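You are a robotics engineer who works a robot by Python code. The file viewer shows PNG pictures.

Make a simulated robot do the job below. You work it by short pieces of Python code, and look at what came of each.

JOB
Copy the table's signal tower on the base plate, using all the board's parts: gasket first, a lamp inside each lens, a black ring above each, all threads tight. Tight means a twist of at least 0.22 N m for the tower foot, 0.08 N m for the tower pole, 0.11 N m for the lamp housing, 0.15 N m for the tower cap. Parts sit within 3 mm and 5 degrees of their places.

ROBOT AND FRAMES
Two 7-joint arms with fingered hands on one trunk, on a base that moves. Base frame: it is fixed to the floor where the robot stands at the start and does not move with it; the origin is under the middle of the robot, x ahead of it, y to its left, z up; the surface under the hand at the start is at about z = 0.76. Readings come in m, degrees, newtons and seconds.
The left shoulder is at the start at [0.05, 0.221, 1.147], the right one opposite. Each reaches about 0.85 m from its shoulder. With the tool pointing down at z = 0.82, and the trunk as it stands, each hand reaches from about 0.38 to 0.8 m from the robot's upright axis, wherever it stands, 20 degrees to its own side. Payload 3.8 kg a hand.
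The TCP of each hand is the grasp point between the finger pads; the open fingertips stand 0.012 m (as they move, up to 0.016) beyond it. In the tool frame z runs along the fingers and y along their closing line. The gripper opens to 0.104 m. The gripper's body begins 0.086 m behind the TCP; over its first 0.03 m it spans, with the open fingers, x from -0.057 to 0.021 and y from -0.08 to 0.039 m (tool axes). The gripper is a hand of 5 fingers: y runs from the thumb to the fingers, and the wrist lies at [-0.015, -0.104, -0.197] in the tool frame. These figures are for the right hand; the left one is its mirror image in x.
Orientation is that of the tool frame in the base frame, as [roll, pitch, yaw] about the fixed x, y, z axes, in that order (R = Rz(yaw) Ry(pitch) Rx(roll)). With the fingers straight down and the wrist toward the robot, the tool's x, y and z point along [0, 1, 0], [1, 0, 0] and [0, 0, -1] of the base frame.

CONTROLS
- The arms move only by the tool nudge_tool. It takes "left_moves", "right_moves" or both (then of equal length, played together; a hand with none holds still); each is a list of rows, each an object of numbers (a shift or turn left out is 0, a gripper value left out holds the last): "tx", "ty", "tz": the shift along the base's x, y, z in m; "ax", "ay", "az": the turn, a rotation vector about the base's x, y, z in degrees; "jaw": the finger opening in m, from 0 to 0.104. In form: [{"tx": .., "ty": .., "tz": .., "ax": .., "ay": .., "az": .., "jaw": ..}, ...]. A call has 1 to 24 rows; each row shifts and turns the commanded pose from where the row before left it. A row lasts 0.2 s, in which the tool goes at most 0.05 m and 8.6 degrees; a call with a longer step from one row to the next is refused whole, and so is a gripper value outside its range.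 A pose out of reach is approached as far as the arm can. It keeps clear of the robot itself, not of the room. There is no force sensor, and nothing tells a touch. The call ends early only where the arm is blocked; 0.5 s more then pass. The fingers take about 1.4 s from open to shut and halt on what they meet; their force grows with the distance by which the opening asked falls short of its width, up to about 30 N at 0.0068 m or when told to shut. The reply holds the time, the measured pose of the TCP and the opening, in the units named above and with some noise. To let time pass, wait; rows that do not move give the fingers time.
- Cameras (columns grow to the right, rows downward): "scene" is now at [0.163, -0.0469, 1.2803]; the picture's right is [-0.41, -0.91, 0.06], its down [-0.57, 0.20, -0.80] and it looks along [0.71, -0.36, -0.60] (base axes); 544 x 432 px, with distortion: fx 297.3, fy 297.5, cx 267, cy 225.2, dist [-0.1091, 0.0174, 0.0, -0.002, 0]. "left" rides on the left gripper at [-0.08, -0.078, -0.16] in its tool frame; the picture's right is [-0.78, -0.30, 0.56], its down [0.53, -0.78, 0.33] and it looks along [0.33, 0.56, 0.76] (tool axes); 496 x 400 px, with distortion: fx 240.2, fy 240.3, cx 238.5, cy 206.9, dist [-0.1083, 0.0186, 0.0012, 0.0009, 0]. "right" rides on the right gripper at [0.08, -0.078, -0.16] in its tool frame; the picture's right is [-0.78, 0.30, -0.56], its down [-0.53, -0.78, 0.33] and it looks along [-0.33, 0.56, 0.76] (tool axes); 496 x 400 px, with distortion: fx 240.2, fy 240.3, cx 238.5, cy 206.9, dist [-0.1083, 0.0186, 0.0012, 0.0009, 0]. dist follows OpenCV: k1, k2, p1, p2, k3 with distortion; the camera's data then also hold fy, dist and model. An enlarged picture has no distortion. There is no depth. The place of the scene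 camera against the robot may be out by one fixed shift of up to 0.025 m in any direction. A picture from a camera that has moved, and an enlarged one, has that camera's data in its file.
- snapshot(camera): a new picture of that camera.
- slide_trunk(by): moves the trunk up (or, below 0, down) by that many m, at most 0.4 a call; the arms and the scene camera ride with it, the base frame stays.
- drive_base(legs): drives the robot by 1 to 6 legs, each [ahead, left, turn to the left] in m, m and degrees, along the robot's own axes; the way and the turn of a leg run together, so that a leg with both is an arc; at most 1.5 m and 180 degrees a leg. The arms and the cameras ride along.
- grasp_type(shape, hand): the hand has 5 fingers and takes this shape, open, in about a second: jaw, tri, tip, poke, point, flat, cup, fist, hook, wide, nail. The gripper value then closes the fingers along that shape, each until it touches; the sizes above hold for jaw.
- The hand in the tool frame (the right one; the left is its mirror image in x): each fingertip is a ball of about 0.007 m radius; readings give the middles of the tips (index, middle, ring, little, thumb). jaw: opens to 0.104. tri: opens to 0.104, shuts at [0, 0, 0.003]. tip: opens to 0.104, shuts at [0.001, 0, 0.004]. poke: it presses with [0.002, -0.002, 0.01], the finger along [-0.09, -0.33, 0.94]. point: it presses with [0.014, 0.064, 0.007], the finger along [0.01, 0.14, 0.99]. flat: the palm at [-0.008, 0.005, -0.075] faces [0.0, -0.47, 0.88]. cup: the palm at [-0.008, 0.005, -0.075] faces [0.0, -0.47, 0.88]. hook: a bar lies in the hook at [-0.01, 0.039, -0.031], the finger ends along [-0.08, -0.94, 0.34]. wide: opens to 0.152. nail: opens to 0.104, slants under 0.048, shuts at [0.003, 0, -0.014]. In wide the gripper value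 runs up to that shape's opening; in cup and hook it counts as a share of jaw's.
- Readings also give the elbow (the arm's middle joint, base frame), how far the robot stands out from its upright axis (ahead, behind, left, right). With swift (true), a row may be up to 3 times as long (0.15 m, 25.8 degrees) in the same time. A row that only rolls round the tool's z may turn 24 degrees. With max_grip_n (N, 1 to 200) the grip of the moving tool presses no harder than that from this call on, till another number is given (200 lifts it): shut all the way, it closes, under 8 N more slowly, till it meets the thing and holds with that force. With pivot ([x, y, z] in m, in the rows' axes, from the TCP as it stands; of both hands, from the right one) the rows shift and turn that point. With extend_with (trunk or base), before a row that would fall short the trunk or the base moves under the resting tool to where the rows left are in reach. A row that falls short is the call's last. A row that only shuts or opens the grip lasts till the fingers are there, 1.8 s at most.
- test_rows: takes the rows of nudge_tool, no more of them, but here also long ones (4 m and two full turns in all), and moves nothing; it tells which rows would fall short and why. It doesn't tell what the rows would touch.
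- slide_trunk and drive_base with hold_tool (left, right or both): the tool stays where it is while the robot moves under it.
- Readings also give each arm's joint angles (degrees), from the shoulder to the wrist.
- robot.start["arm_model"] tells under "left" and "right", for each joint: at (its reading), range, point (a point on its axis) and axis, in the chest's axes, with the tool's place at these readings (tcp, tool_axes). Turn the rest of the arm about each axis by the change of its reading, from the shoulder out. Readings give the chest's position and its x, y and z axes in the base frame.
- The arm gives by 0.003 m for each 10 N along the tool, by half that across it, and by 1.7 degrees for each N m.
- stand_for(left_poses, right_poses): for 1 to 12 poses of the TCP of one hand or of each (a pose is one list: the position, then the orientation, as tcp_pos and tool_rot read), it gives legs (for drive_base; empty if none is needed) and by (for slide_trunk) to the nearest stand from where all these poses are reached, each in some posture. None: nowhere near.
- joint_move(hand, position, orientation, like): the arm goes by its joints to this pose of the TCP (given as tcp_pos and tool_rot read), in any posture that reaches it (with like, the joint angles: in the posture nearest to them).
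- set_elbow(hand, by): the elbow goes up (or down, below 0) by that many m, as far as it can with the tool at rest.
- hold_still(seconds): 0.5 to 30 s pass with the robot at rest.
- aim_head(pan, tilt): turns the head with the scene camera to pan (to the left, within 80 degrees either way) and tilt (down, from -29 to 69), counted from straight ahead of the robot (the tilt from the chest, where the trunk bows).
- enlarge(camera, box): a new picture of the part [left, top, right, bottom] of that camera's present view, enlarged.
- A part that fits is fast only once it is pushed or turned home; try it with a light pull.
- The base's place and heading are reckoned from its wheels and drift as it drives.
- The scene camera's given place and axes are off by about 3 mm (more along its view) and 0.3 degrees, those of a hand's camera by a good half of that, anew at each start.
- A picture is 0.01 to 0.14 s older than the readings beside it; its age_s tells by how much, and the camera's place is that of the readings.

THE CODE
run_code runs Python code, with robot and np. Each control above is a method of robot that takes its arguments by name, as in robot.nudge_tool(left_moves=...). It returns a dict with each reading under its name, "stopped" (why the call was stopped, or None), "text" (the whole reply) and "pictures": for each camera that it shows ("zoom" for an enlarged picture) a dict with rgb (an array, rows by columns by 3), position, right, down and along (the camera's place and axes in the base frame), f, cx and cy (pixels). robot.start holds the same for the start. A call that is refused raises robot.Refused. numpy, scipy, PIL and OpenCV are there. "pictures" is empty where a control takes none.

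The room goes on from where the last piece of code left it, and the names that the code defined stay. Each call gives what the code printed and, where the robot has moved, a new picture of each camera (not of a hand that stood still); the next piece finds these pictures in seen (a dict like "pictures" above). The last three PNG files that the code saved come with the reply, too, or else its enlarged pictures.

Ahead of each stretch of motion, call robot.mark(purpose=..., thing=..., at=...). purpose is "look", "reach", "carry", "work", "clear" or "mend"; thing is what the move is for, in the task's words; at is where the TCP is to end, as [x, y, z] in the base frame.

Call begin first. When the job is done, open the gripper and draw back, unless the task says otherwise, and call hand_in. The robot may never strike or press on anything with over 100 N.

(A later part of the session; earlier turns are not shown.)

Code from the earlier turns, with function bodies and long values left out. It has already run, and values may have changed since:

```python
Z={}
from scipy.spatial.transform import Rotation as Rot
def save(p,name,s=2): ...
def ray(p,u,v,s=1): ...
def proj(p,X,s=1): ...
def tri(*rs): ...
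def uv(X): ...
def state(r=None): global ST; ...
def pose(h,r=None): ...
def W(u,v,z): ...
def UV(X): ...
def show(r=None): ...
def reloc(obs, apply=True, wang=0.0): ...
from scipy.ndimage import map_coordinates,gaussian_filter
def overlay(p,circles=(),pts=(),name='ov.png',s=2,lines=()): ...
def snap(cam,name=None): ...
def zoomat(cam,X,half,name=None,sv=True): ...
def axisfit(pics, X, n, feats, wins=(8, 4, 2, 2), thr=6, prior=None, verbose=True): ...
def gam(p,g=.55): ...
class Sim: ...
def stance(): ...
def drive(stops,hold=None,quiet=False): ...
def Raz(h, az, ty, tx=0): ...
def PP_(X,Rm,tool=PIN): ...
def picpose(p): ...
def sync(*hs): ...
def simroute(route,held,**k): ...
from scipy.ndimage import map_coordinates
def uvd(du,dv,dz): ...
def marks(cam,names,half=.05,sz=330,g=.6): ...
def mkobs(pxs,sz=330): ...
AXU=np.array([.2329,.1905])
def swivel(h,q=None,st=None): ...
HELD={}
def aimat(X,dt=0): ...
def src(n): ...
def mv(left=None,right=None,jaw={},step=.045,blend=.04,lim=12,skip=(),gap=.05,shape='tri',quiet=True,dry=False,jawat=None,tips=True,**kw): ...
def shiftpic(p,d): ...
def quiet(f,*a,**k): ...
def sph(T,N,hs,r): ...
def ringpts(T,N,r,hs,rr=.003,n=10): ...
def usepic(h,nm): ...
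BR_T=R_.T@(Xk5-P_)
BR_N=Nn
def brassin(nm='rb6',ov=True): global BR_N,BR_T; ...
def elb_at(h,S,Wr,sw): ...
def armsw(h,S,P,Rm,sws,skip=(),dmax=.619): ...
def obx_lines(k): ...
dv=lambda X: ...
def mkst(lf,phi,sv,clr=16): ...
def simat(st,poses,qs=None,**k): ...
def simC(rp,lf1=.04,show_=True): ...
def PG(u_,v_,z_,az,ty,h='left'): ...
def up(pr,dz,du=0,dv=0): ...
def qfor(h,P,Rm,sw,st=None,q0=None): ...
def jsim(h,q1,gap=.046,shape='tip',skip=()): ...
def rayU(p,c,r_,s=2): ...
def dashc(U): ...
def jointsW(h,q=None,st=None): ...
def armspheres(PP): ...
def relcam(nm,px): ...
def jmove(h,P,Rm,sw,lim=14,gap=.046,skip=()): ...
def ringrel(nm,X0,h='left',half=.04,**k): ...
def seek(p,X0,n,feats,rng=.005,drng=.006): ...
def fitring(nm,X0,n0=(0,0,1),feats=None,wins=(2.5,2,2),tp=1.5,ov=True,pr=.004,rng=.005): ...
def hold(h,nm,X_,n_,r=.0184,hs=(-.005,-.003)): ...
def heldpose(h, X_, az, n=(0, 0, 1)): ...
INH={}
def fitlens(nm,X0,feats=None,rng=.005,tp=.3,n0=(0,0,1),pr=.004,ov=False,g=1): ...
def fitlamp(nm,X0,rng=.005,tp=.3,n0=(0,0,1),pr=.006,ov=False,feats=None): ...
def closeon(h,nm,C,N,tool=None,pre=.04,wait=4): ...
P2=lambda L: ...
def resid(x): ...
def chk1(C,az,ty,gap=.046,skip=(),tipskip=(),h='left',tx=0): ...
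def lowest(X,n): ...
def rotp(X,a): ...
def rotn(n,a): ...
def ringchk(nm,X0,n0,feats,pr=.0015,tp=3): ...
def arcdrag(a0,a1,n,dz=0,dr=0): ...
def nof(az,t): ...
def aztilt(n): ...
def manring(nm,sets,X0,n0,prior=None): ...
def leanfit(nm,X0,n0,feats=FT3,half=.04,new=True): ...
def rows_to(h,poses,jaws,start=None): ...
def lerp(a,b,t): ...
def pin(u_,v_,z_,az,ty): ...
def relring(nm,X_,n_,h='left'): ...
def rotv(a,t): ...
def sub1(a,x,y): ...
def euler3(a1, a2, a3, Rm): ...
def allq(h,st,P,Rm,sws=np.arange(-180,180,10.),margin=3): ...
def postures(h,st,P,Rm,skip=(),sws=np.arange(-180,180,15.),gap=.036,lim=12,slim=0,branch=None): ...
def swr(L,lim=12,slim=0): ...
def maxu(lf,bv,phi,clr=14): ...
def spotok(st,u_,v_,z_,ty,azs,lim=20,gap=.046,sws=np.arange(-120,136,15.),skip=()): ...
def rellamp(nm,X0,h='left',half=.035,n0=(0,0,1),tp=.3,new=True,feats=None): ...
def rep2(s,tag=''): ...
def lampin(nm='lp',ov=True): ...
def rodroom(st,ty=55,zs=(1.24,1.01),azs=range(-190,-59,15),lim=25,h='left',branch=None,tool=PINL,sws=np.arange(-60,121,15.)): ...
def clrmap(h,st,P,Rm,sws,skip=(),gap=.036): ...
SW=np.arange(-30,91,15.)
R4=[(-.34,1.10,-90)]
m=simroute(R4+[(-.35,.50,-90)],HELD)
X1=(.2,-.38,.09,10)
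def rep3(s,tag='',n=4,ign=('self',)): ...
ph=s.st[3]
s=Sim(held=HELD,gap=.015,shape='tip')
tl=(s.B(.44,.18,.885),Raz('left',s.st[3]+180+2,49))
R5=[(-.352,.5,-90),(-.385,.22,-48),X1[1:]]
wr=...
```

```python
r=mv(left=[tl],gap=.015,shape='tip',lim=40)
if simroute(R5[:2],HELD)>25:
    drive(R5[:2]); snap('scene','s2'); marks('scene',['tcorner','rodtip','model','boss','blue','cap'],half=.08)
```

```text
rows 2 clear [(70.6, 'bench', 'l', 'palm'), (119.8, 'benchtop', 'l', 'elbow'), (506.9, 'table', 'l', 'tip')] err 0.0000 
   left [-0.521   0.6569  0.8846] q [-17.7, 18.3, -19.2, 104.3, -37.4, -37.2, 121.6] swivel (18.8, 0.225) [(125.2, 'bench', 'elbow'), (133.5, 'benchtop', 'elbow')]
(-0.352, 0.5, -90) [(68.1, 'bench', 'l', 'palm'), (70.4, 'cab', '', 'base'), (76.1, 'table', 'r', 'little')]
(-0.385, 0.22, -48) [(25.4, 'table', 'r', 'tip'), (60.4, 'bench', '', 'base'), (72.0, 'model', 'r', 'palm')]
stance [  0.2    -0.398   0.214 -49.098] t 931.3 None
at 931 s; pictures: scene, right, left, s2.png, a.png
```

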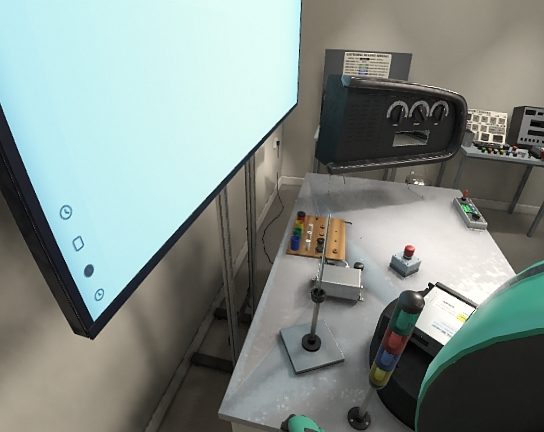

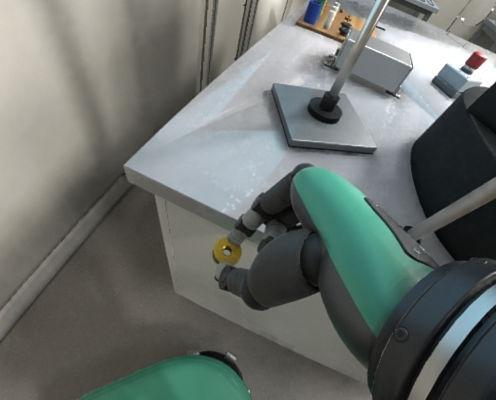

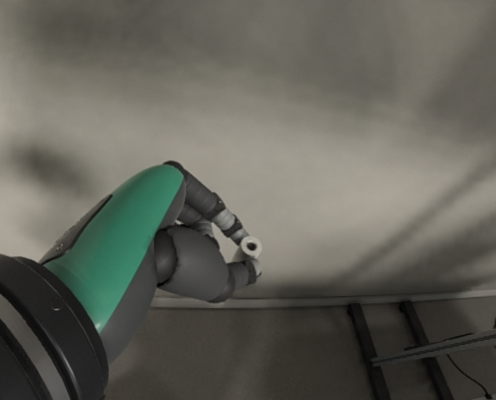

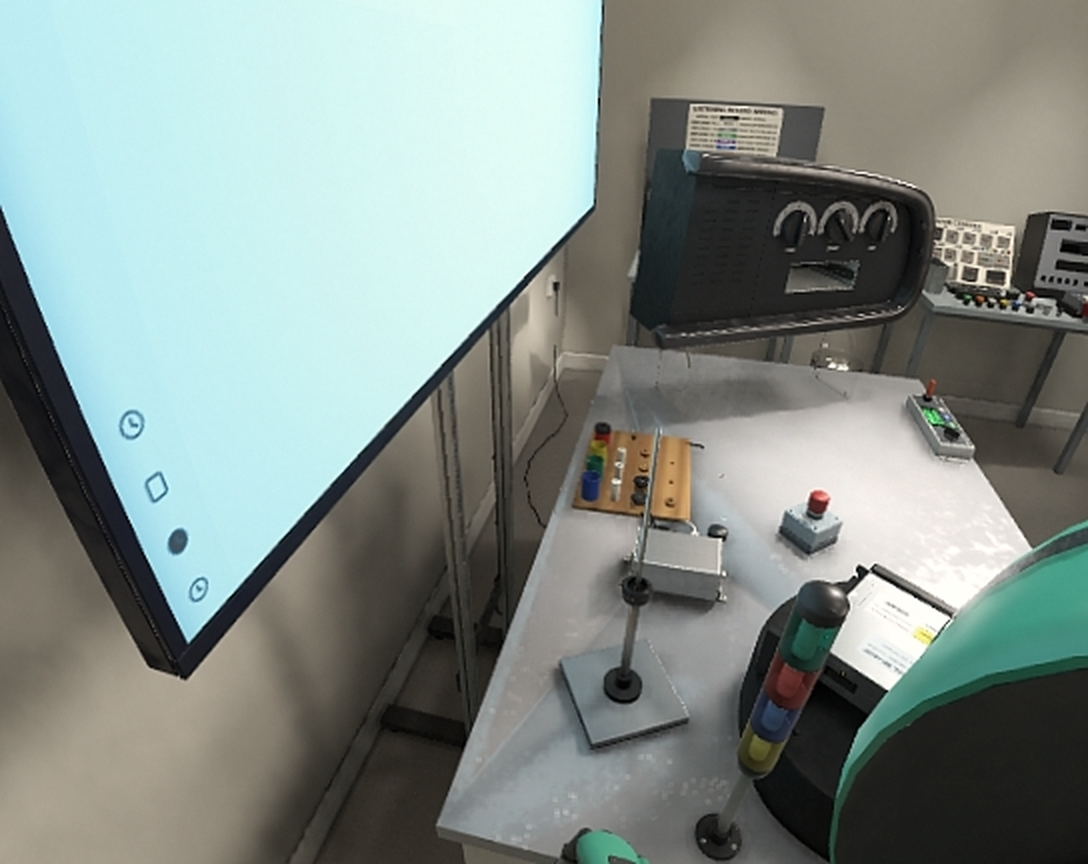

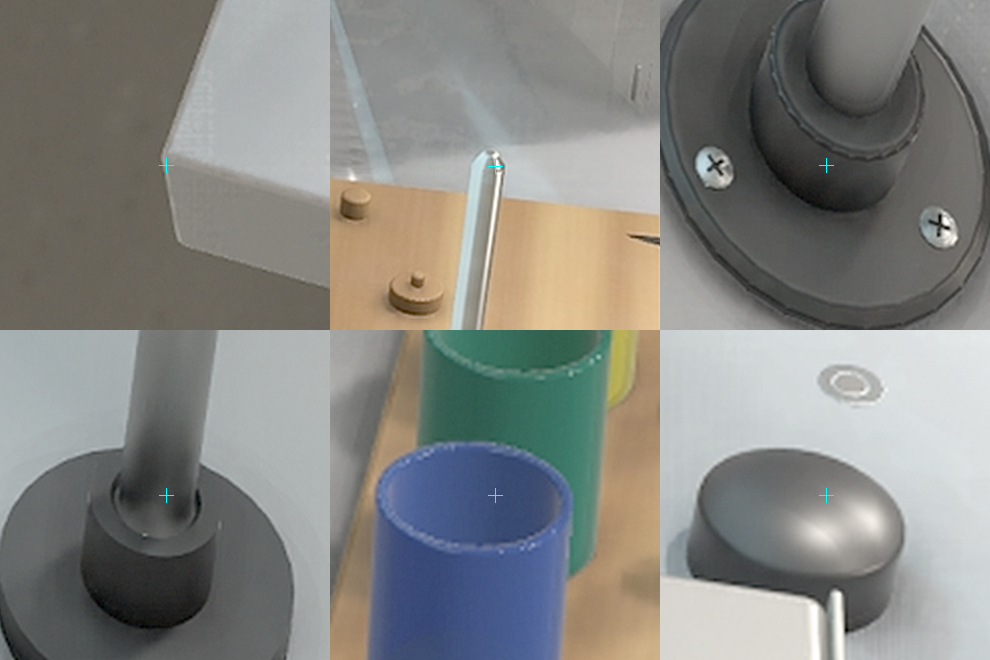

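```python
reloc(mkobs([(163,153),(490,152),(825,150),(153,503),(473,497),(802,497)])); print(np.round(stance(),3))
if simroute([X1[1:]],HELD)>20:
    drive([X1[1:]]); aimat(W(*AXU,1.08)); snap('scene','s2'); show(); brassin(); lampin()
```

```text
base uv [-0.3981  0.214 ] -> [-0.3988  0.2127] dang 0.27 res mm [1.8 2.1 1.1 2.2 0.9 1.8]
[  0.2    -0.399   0.213 -48.824]
(-0.38, 0.09, 10) [(34.2, 'table', 'r', 'tip'), (39.8, 'bench', '', 'base'), (69.6, 'model', 'r', 'palm')]
stance [ 0.2   -0.381  0.096  9.176] t 934.4 None
pan 0 tilt 38
left uvz [ 0.0824 -0.0145  0.8842] rot [-179.7, 49.1, 103.6] gap 0.0085 q [-17.7, 18.4, -19.2, 104.4, -36.7, -37.4, 121.4] elbow [-0.3803 -0.2143  1.0812]
right uvz [-0.1472  0.3554  0.7983] rot [179.8, -24.9, 6.2] gap 0.0145 q [-41.7, 11.8, -6.8, 110.4, -30.1, -31.2, 87.0] elbow [-0.5801  0.3427  1.1238]
t 935.8 base uv [-0.3813  0.096 ] hd -40.7 chest [0.1027, 0.3413, 1.3573] pitch 0.2 trunk [-0.426, 0.031] out [0.459, 0.393, 0.373, 0.336] stopped None
disc centre in tool [ 1.8 -0.1  4.8] axis [ 0.39  -0.035 -0.92 ] tips over mid-plane [0.2 1.6]
axisfit [ 0.085  -0.0093  0.894 ] tilt(u,v) deg [0.3 1.8] n 130 mad px 0.12
top in tool [-9.8 -1.7 -3.6] axis [-0.77  -0.023 -0.637] | nominal pinch: up -12.1 side -0.8 along 0.2 | tips up [-11.8 -11.8] side [-0.4 -1.4] gap 0.0085 t 935.8
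at 936 s; pictures: scene, right, left, s2.png, ov.png
```

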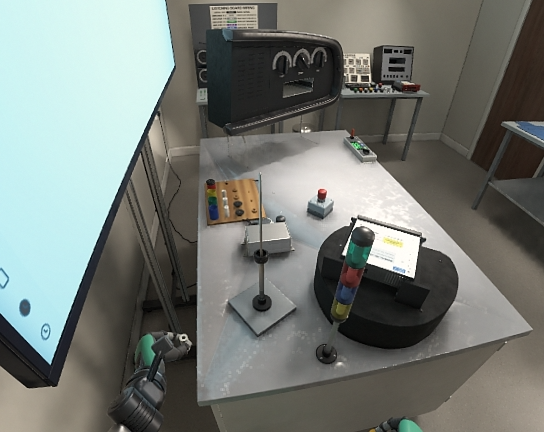

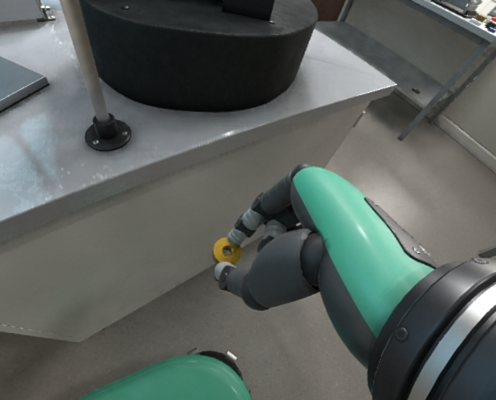

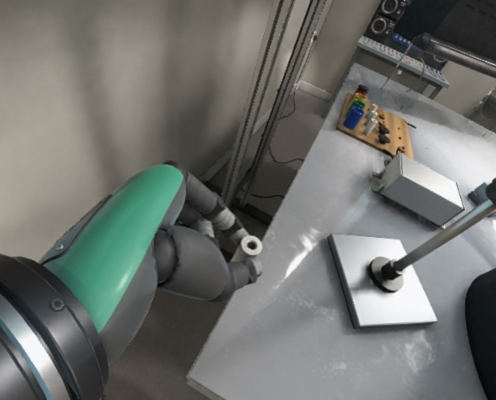

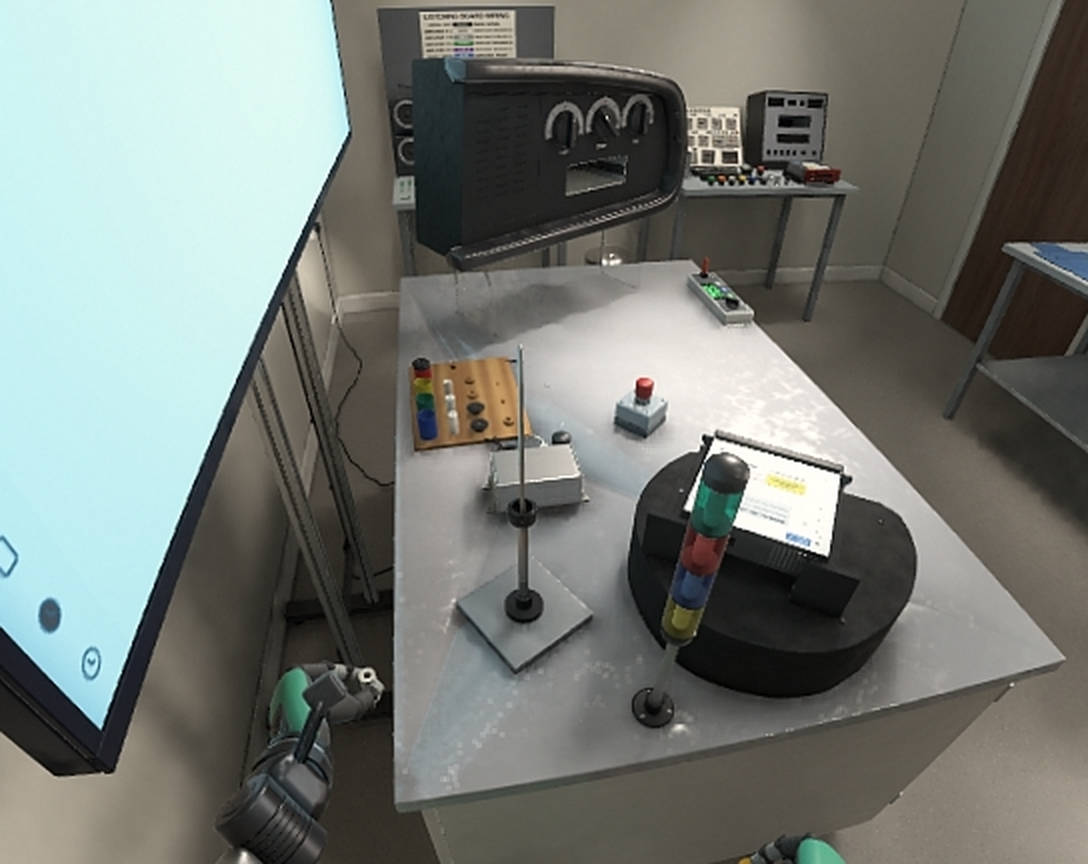

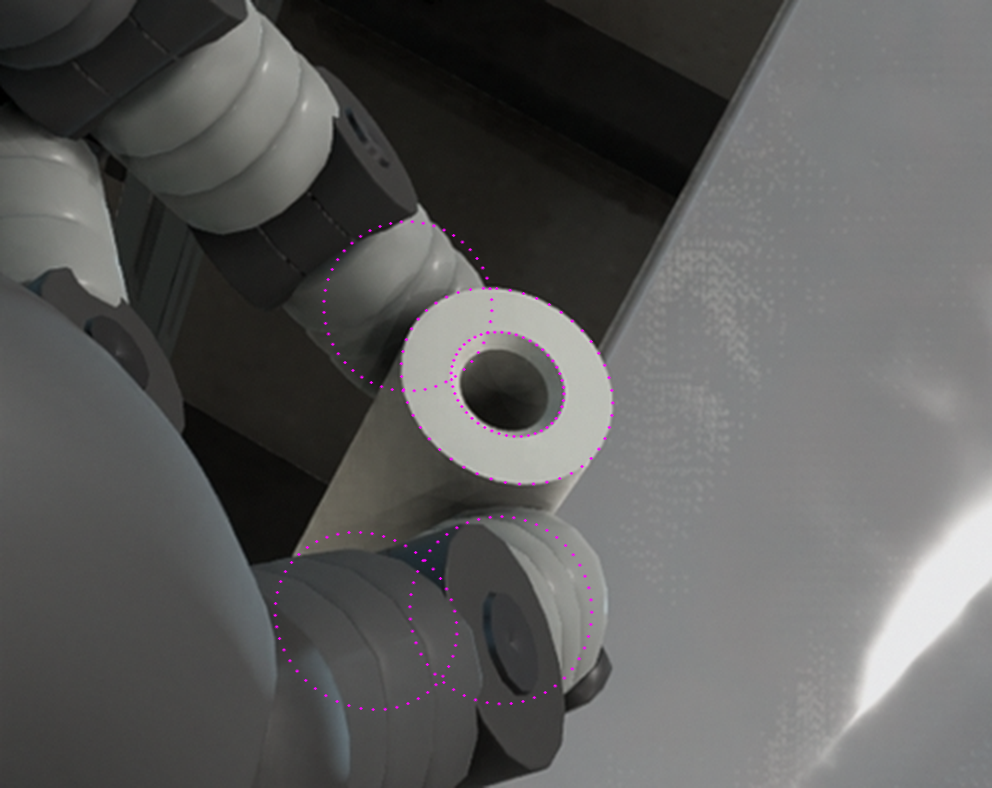

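```python
p1=zoomat('scene',W(.059,.3245,1.0),.045,'z1',sv=False); save(gam('z1',.7),'z1.png')
p2=zoomat('scene',W(.059,.3245,1.15),.05,'z2',sv=False); save(gam('z2',.7),'z2.png')
p3=zoomat('scene',W(*AXU,.975),.035,'z3',sv=False); save(gam('z3',.6),'z3.png')
```

```text
at 936 s; pictures: z1.png, z2.png, z3.png
```

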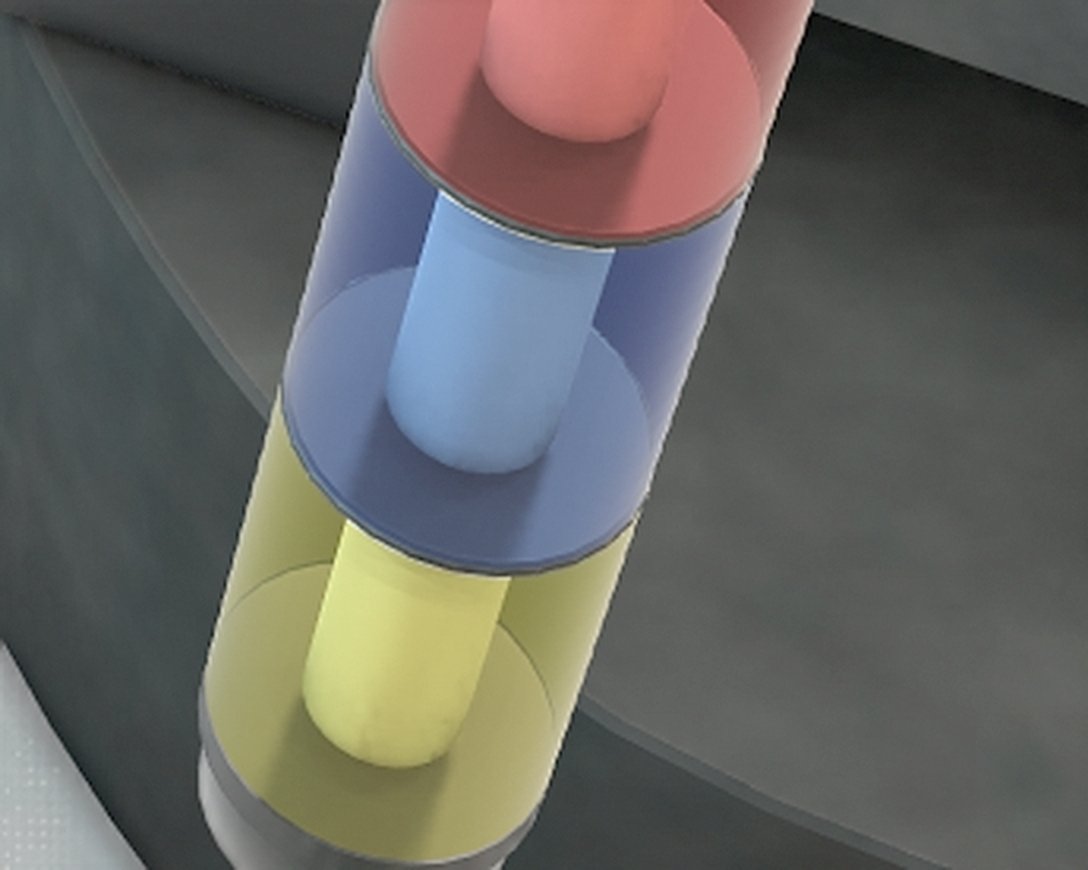

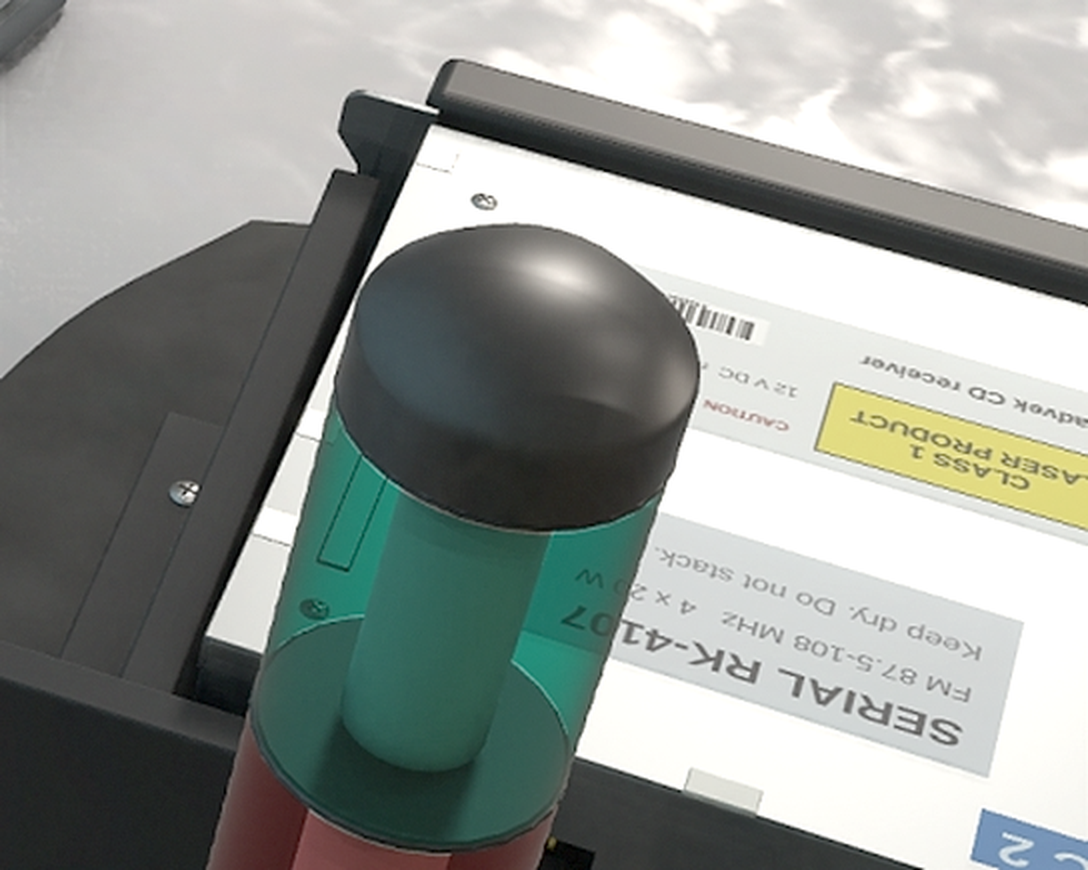

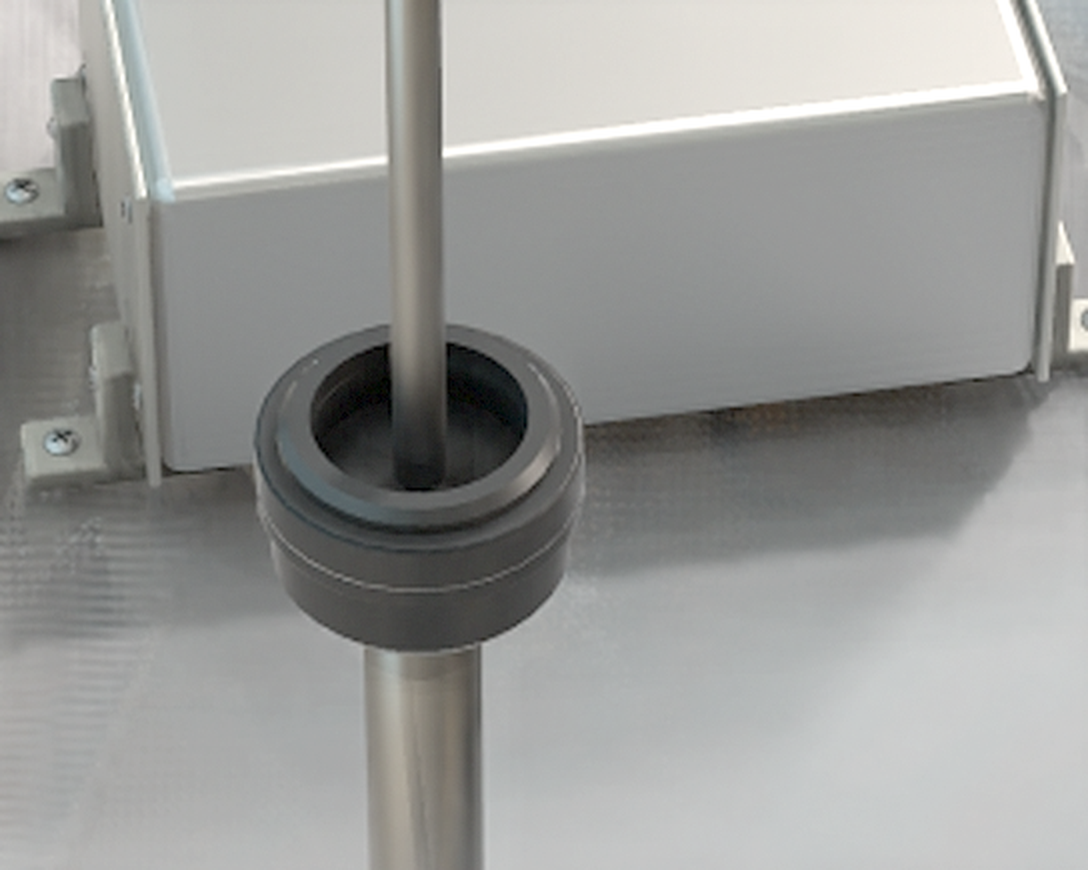

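```python
sync('right'); brassin(ov=False)
INH['right']=(BR_T.copy(),BR_N.copy())
def heldpose(h,X_,az,n=(0,0,1)):
    T_,N_=INH[h]; ty=np.degrees(np.arctan2(abs(N_[0]),-N_[2])); R_=Raz(h,az,ty); a_=R_@N_; w=np.cross(a_,n); s_=np.linalg.norm(w)
    R_=Rot.from_rotvec(w/max(s_,1e-9)*np.arcsin(s_)).as_matrix()@R_; return np.array(X_)-R_@T_,R_
TIP=W(.234,.187,1.191)
wr=[heldpose('right',W(-.07,.23,.93),-185),heldpose('right',W(.08,.155,1.12),-168),heldpose('right',W(.17,.17,1.205),-158),heldpose('right',TIP+uvd(-.028,-.006,.02),-155)]
s=mv(right=wr,gap=.018,shape='tip',dry=True); rep3(s); print(s.q['right'].round(0))
for z in (1.21,1.1,.985):
    P,Rm=heldpose('right',W(*AXU,z),-155); print(z,clrmap('right',Sim().st,P,Rm,SW).round(0))
```

```text
disc centre in tool [ 1.8 -0.1  4.7] axis [ 0.388 -0.03  -0.921] tips over mid-plane [0.2 1.5]
rows 16 clear [(14.1, 'rod', 'r', 'tip'), (58.4, 'model', 'r', 'ring'), (119.8, 'turn', 'r', 'middle')] err 0.0002 
 err 0.0002 [(14.1, 'rod', 'r', 'tip'), (58.4, 'model', 'r', 'ring'), (87.2, 'table', 'l', 'held'), (99.2, 'screen', 'l', 'cam')] self {'l': 50.3, 'r': -29.1} sw 19.0 15.4
[  53.  -14.  -30.   77.  -21. -107.   87.]
1.21 [-99. -99. -99. 130. 118. 117. 130. 130. 130.]
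1.1 [-99. -99.  88. 102.  90.  82.  82.  90. 102.]
0.985 [-99. -99.  73.  85.  85.  74.  65.  59.  59.]
at 936 s; pictures: scene, 2411_zoom.png
```

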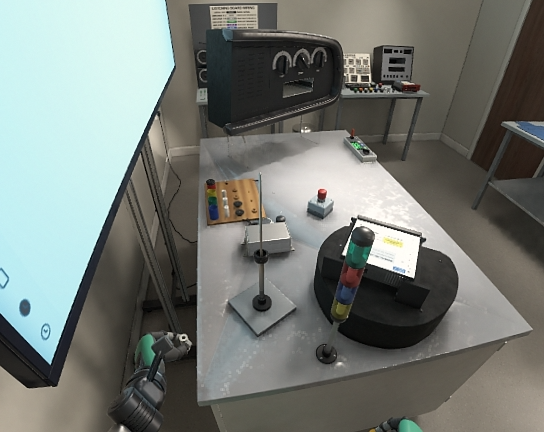

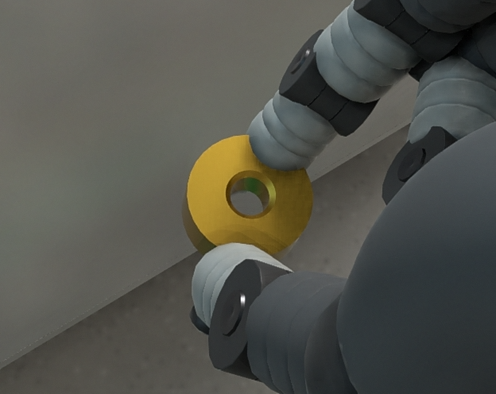

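```python
robot.mark(purpose='carry',thing='brass disc',at=heldpose('right',W(*AXU,.987),-155)[0].tolist())
r=mv(right=wr,gap=.018,shape='tip',lim=10)
zoomat('scene',TIP+uvd(-.012,0,.008),.035,'sa'); zoomat('right',TIP+uvd(-.012,0,.008),.035,'ra')
```

```text
rows 16 clear [(14.1, 'rod', 'r', 'tip'), (58.4, 'model', 'r', 'ring'), (119.8, 'turn', 'r', 'middle')] err 0.0002 
   right [0.2022 0.1819 1.2091] q [61.5, -1.6, -45.5, 78.8, 2.5, -109.4, 100.6] swivel (38.1, 0.173) [(117.5, 'model', 'elbow'), (159.7, 'screen', 'wr')]
at 940 s; pictures: scene, right, left, sa.png, ra.png
```

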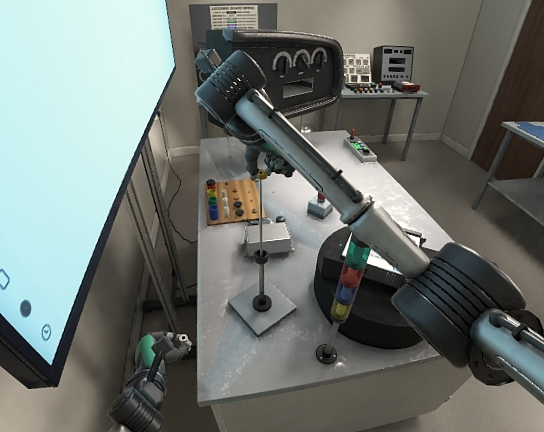

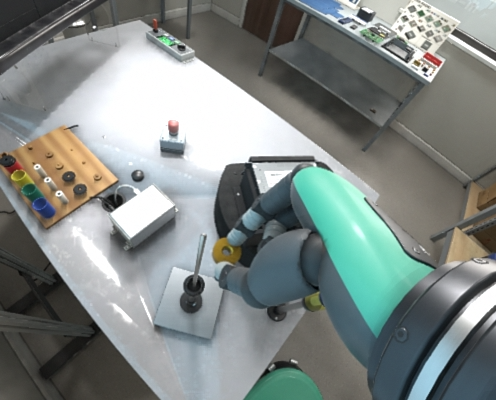

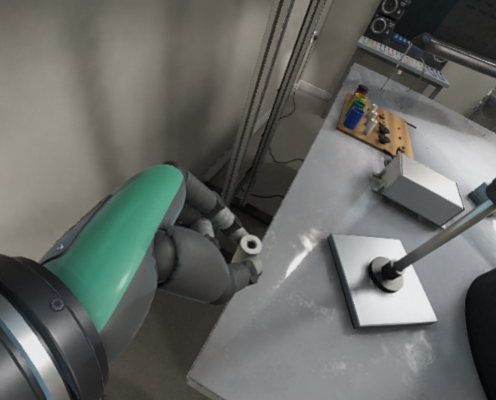

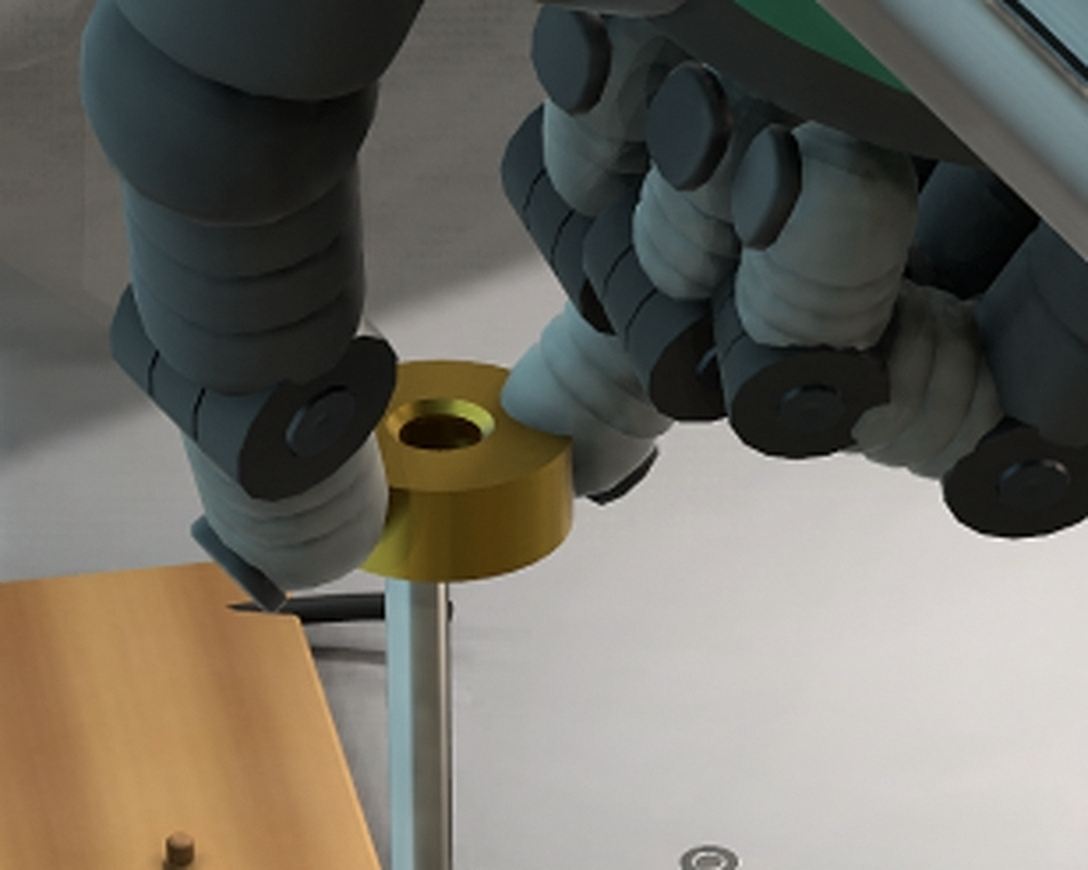

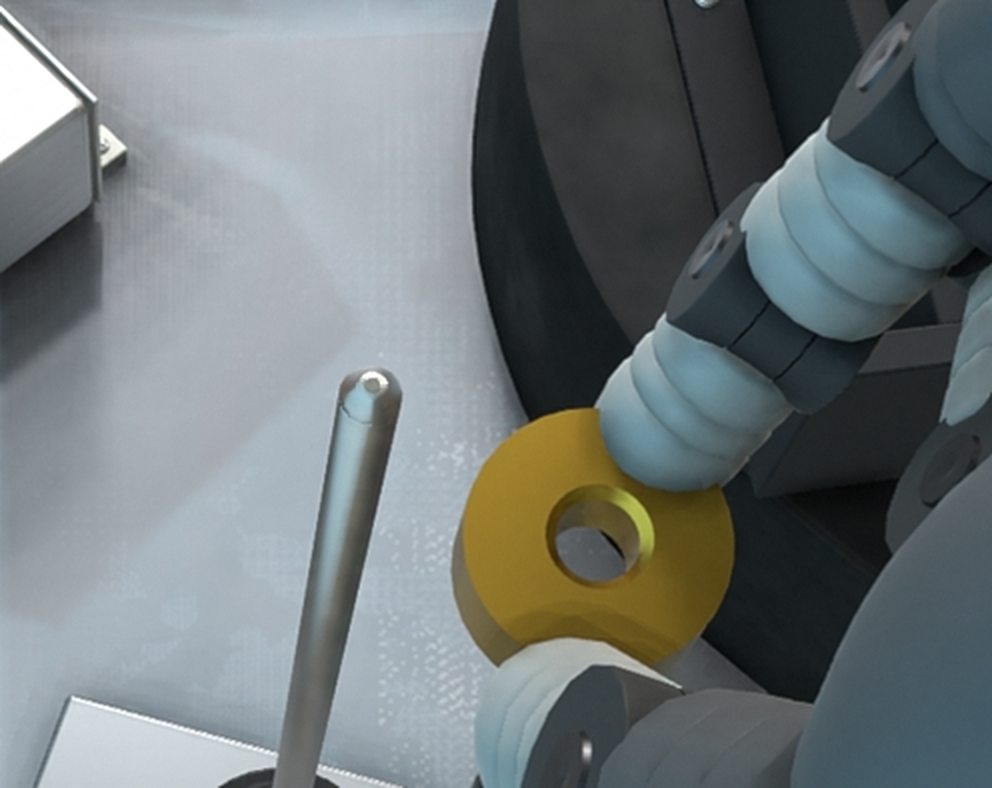

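```python
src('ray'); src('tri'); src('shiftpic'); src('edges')
pr=Z['ra']; P_,R_=usepic('right','ra')
Xb,nb=axisfit(['ra'],P_+R_@BR_T,R_@BR_N,[(0,.01146,(-180,180)),(0,.00455,(-180,180))],wins=(6,4,3,2),prior=([.003]*3,4))
INH['right']=(R_.T@(Xb-P_),R_.T@nb); print(INH['right'])
ps=Z['sa']; print('brass in scene predicted',proj(ps,Xb,2))
o,d=ray(pr,372,381,2)
for z in (1.185,1.19,1.195): X=o+d*(z-o[2])/d[2]; print(z,UV(X),proj(ps,X,2))
```

```text
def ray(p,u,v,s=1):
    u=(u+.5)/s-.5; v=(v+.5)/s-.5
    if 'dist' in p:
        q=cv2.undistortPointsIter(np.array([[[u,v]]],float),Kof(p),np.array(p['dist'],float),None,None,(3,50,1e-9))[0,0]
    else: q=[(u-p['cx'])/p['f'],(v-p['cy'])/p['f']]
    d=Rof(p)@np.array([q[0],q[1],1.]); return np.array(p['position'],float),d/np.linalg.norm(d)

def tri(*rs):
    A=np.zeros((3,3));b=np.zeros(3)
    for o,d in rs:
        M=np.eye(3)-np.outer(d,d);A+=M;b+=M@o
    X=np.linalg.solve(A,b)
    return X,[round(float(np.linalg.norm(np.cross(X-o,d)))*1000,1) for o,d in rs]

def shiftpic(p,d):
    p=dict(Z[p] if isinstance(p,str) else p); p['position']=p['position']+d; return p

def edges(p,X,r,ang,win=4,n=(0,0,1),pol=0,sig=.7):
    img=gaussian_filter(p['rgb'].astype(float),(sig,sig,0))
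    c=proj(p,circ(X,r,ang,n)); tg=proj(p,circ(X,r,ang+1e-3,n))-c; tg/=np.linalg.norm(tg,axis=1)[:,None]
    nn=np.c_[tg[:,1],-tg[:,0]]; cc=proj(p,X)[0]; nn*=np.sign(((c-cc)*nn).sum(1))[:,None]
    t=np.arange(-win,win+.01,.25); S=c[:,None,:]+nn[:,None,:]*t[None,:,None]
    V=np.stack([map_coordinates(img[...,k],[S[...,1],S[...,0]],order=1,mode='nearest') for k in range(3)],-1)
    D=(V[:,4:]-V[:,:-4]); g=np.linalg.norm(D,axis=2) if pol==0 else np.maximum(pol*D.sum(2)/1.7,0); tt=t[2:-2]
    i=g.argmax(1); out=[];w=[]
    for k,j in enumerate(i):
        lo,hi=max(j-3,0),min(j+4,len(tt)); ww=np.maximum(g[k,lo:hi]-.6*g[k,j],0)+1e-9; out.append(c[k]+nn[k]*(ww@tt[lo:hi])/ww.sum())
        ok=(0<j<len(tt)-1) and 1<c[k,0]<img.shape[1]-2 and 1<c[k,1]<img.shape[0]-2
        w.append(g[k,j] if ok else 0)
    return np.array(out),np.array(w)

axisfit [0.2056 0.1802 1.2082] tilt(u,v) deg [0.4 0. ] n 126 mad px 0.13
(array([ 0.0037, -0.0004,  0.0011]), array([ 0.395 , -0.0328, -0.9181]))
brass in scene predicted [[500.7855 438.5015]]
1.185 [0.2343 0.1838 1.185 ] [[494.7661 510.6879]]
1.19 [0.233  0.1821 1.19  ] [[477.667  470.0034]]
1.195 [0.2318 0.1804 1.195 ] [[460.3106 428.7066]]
at 940 s; pictures: none, as the robot has not moved
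```

```python
def rodx(p,X,half=.006,dz=(-.035,-.012)):
    # centre line of the rod in picture p, near 3D guess X (tip); returns points (px) on its middle
    p=Z[p] if isinstance(p,str) else p; img=gaussian_filter(p['rgb'].astype(float),(.7,.7,0)); out=[]
    zs=np.linspace(*dz,12); c=proj(p,X+np.outer(zs,[0,0,1])); t=c[-1]-c[0]; t/=np.linalg.norm(t); nn=np.array([t[1],-t[0]]); ppm=p['f']/((X+[0,0,zs.mean()]-p['position'])@p['along'])
    s_=np.arange(-(half+.004)*ppm,(half+.004)*ppm,.25); V=np.mean([np.stack([map_coordinates(img[...,k],[(ci+np.outer(s_,nn))[:,1],(ci+np.outer(s_,nn))[:,0]],order=1,mode='nearest') for k in range(3)],-1) for ci in c],0)
    g=np.r_[0,0,np.linalg.norm(V[4:]-V[:-4],axis=1),0,0]; w=int(round(.006*ppm/.25)); best=(-1,0)
    for dw in (-3,-2,-1,0,1,2,3):
        sc_=np.sqrt(g[:-(w+dw)]*g[w+dw:]); i=sc_.argmax()
        if sc_[i]>best[0]: best=(sc_[i],(s_[i]+s_[i+w+dw])/2,(w+dw)*.25/ppm)
    return c.mean(0)+nn*best[1],best[1]/ppm,best[2],best[0]
o2,d2=ray(ps,441,425,2); dS=(Xb-o2)-d2*((Xb-o2)@d2); print('scene shift',(UV(dS+W(0,0,0))*1000).round(1))
psx=shiftpic(ps,dS); Xt=o+d*(1.19-o[2])/d[2]; print(rodx(psx,Xt,dz=(-.04,-.018)))
o3,d3=ray(shiftpic('s2',dS),521,346,2); print(UV(tri((o,d),(o3,d3))[0]),tri((o,d),(o3,d3))[1])
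TIP=Xt
Pg,Rg=heldpose('right',TIP+np.array([0,0,.0085+.004]),-155); A0=pose('right')
r=robot.nudge_tool(right_moves=rows_to('right',[(A0[0]+(Pg-A0[0])*[.55,.55,.1],Rg),(A0[0]+(Pg-A0[0])*[.95,.95,.5],Rg),(Pg,Rg)],[None]*3)); state(r); print(r['stopped'])
zoomat('scene',TIP+uvd(0,0,.004),.025,'sa'); zoomat('right',TIP+uvd(0,0,.008),.025,'ra')
```

```text
scene shift [-1.2  4.9 -1. ]
(array([209.8489, 366.8857]), np.float64(0.0005045273718317068), np.float64(0.005856506410844227), np.float64(25.88292895756458))
[0.2327 0.1819 1.1914] [0.3, 0.3]
None
at 941 s; pictures: scene, right, sa.png, ra.png
```

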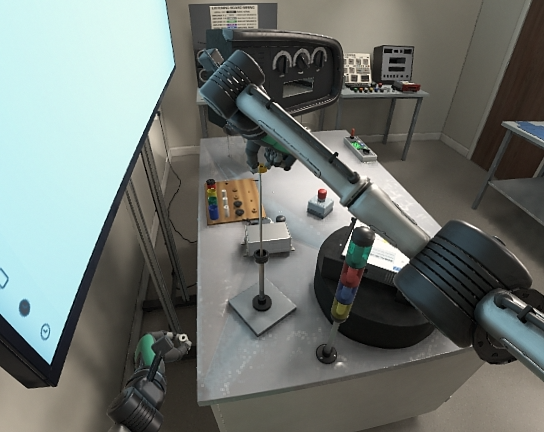

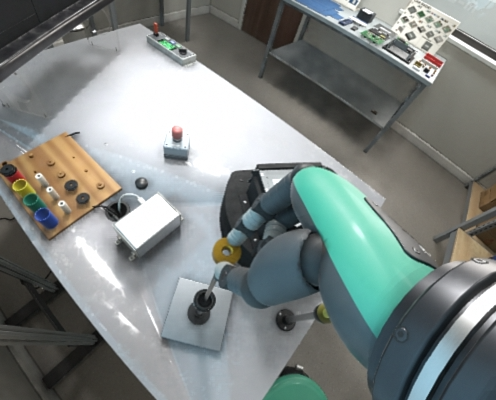

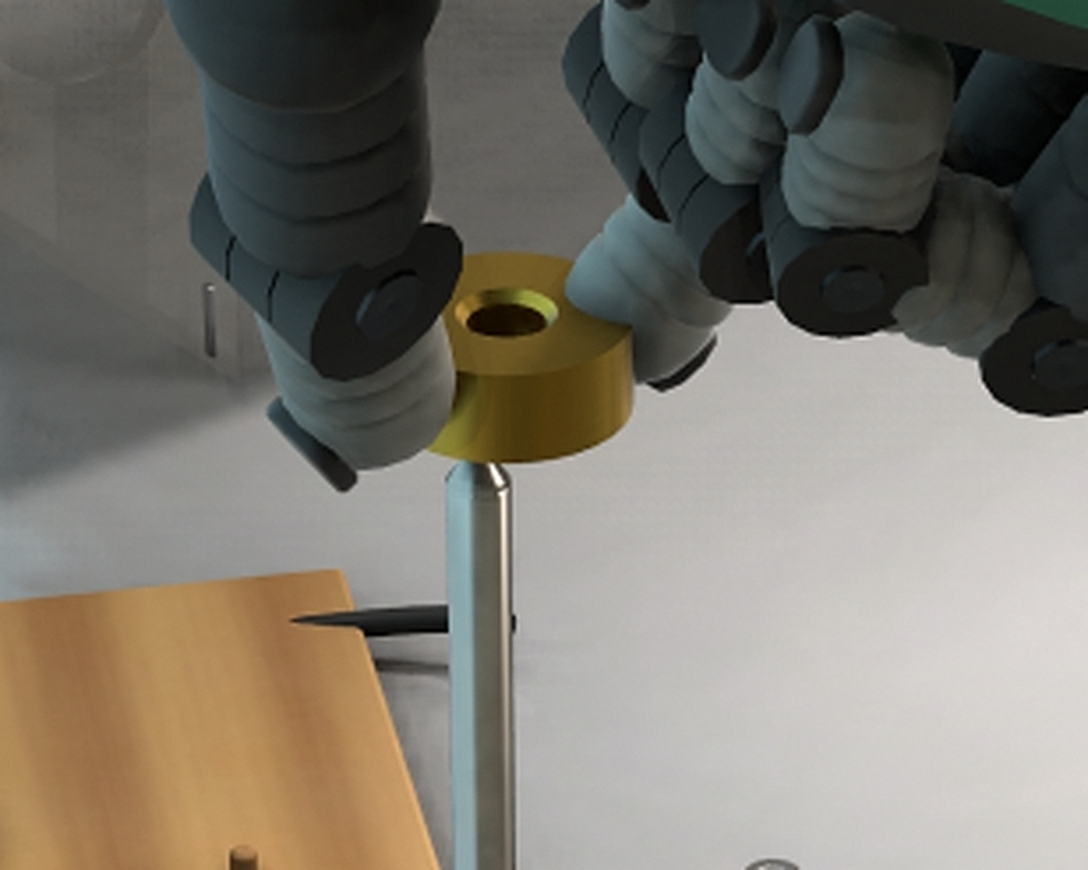

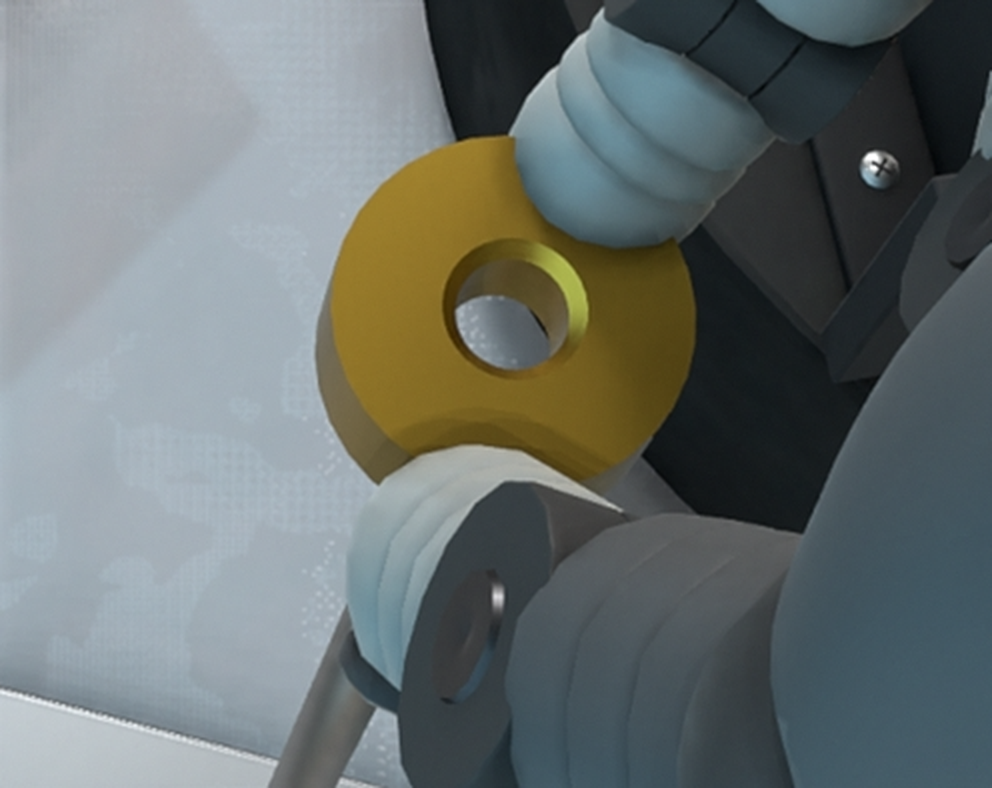

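```python
def rodplane(p,X,dz,half=.006):
    p=Z[p] if isinstance(p,str) else p; c,off,w,sc_=rodx(p,X,half,dz); o,d=ray(p,*c); nn=np.cross(d,[0,0,1.]); nn/=np.linalg.norm(nn); print('   rod off %.1f width %.1f score %.0f'%(off*1e3,w*1e3,sc_)); return nn,nn@o
def rodxy(pl1,pl2): return np.linalg.solve(np.array([pl1[0][:2],pl2[0][:2]]),[pl1[1],pl2[1]])
P_,R_=usepic('right','ra')
Xb,nb=axisfit(['ra'],P_+R_@INH['right'][0],R_@INH['right'][1],[(0,.01146,(-180,180)),(0,.00455,(-180,180))],wins=(6,4,3,2),prior=([.003]*3,4))
ps=Z['sa']; o2,d2=ray(ps,507,313,2); dS=(Xb-o2)-d2*((Xb-o2)@d2); psx=shiftpic(ps,dS)
pw=zoomat('right',TIP+[0,0,-.1],.04,'rb'); P2w,R2w=picpose('rb'); print('pose diff',(P2w-P_)*1000)
pl1=rodplane(psx,TIP,(-.025,-.006)); pl2=rodplane('rb',TIP,(-.16,-.09)); xy=rodxy(pl1,pl2); print('rod',uv(xy),'rod - disc',((uv(xy)-UV(Xb)[:2])*1000).round(1))
overlay('rb',lines=[(np.r_[xy,.975],np.r_[xy,1.19])],circles=[(np.r_[xy,.975],.012)])
```

```text
axisfit [0.2354 0.184  1.2051] tilt(u,v) deg [-0.3 -0. ] n 118 mad px 0.19
pose diff [0. 0. 0.]
   rod off 1.2 width 5.9 score 31
   rod off 0.7 width 6.1 score 15
rod [0.2334 0.1809] rod - disc [-2. -3.]
at 941 s; pictures: rb.png, ov.png
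```

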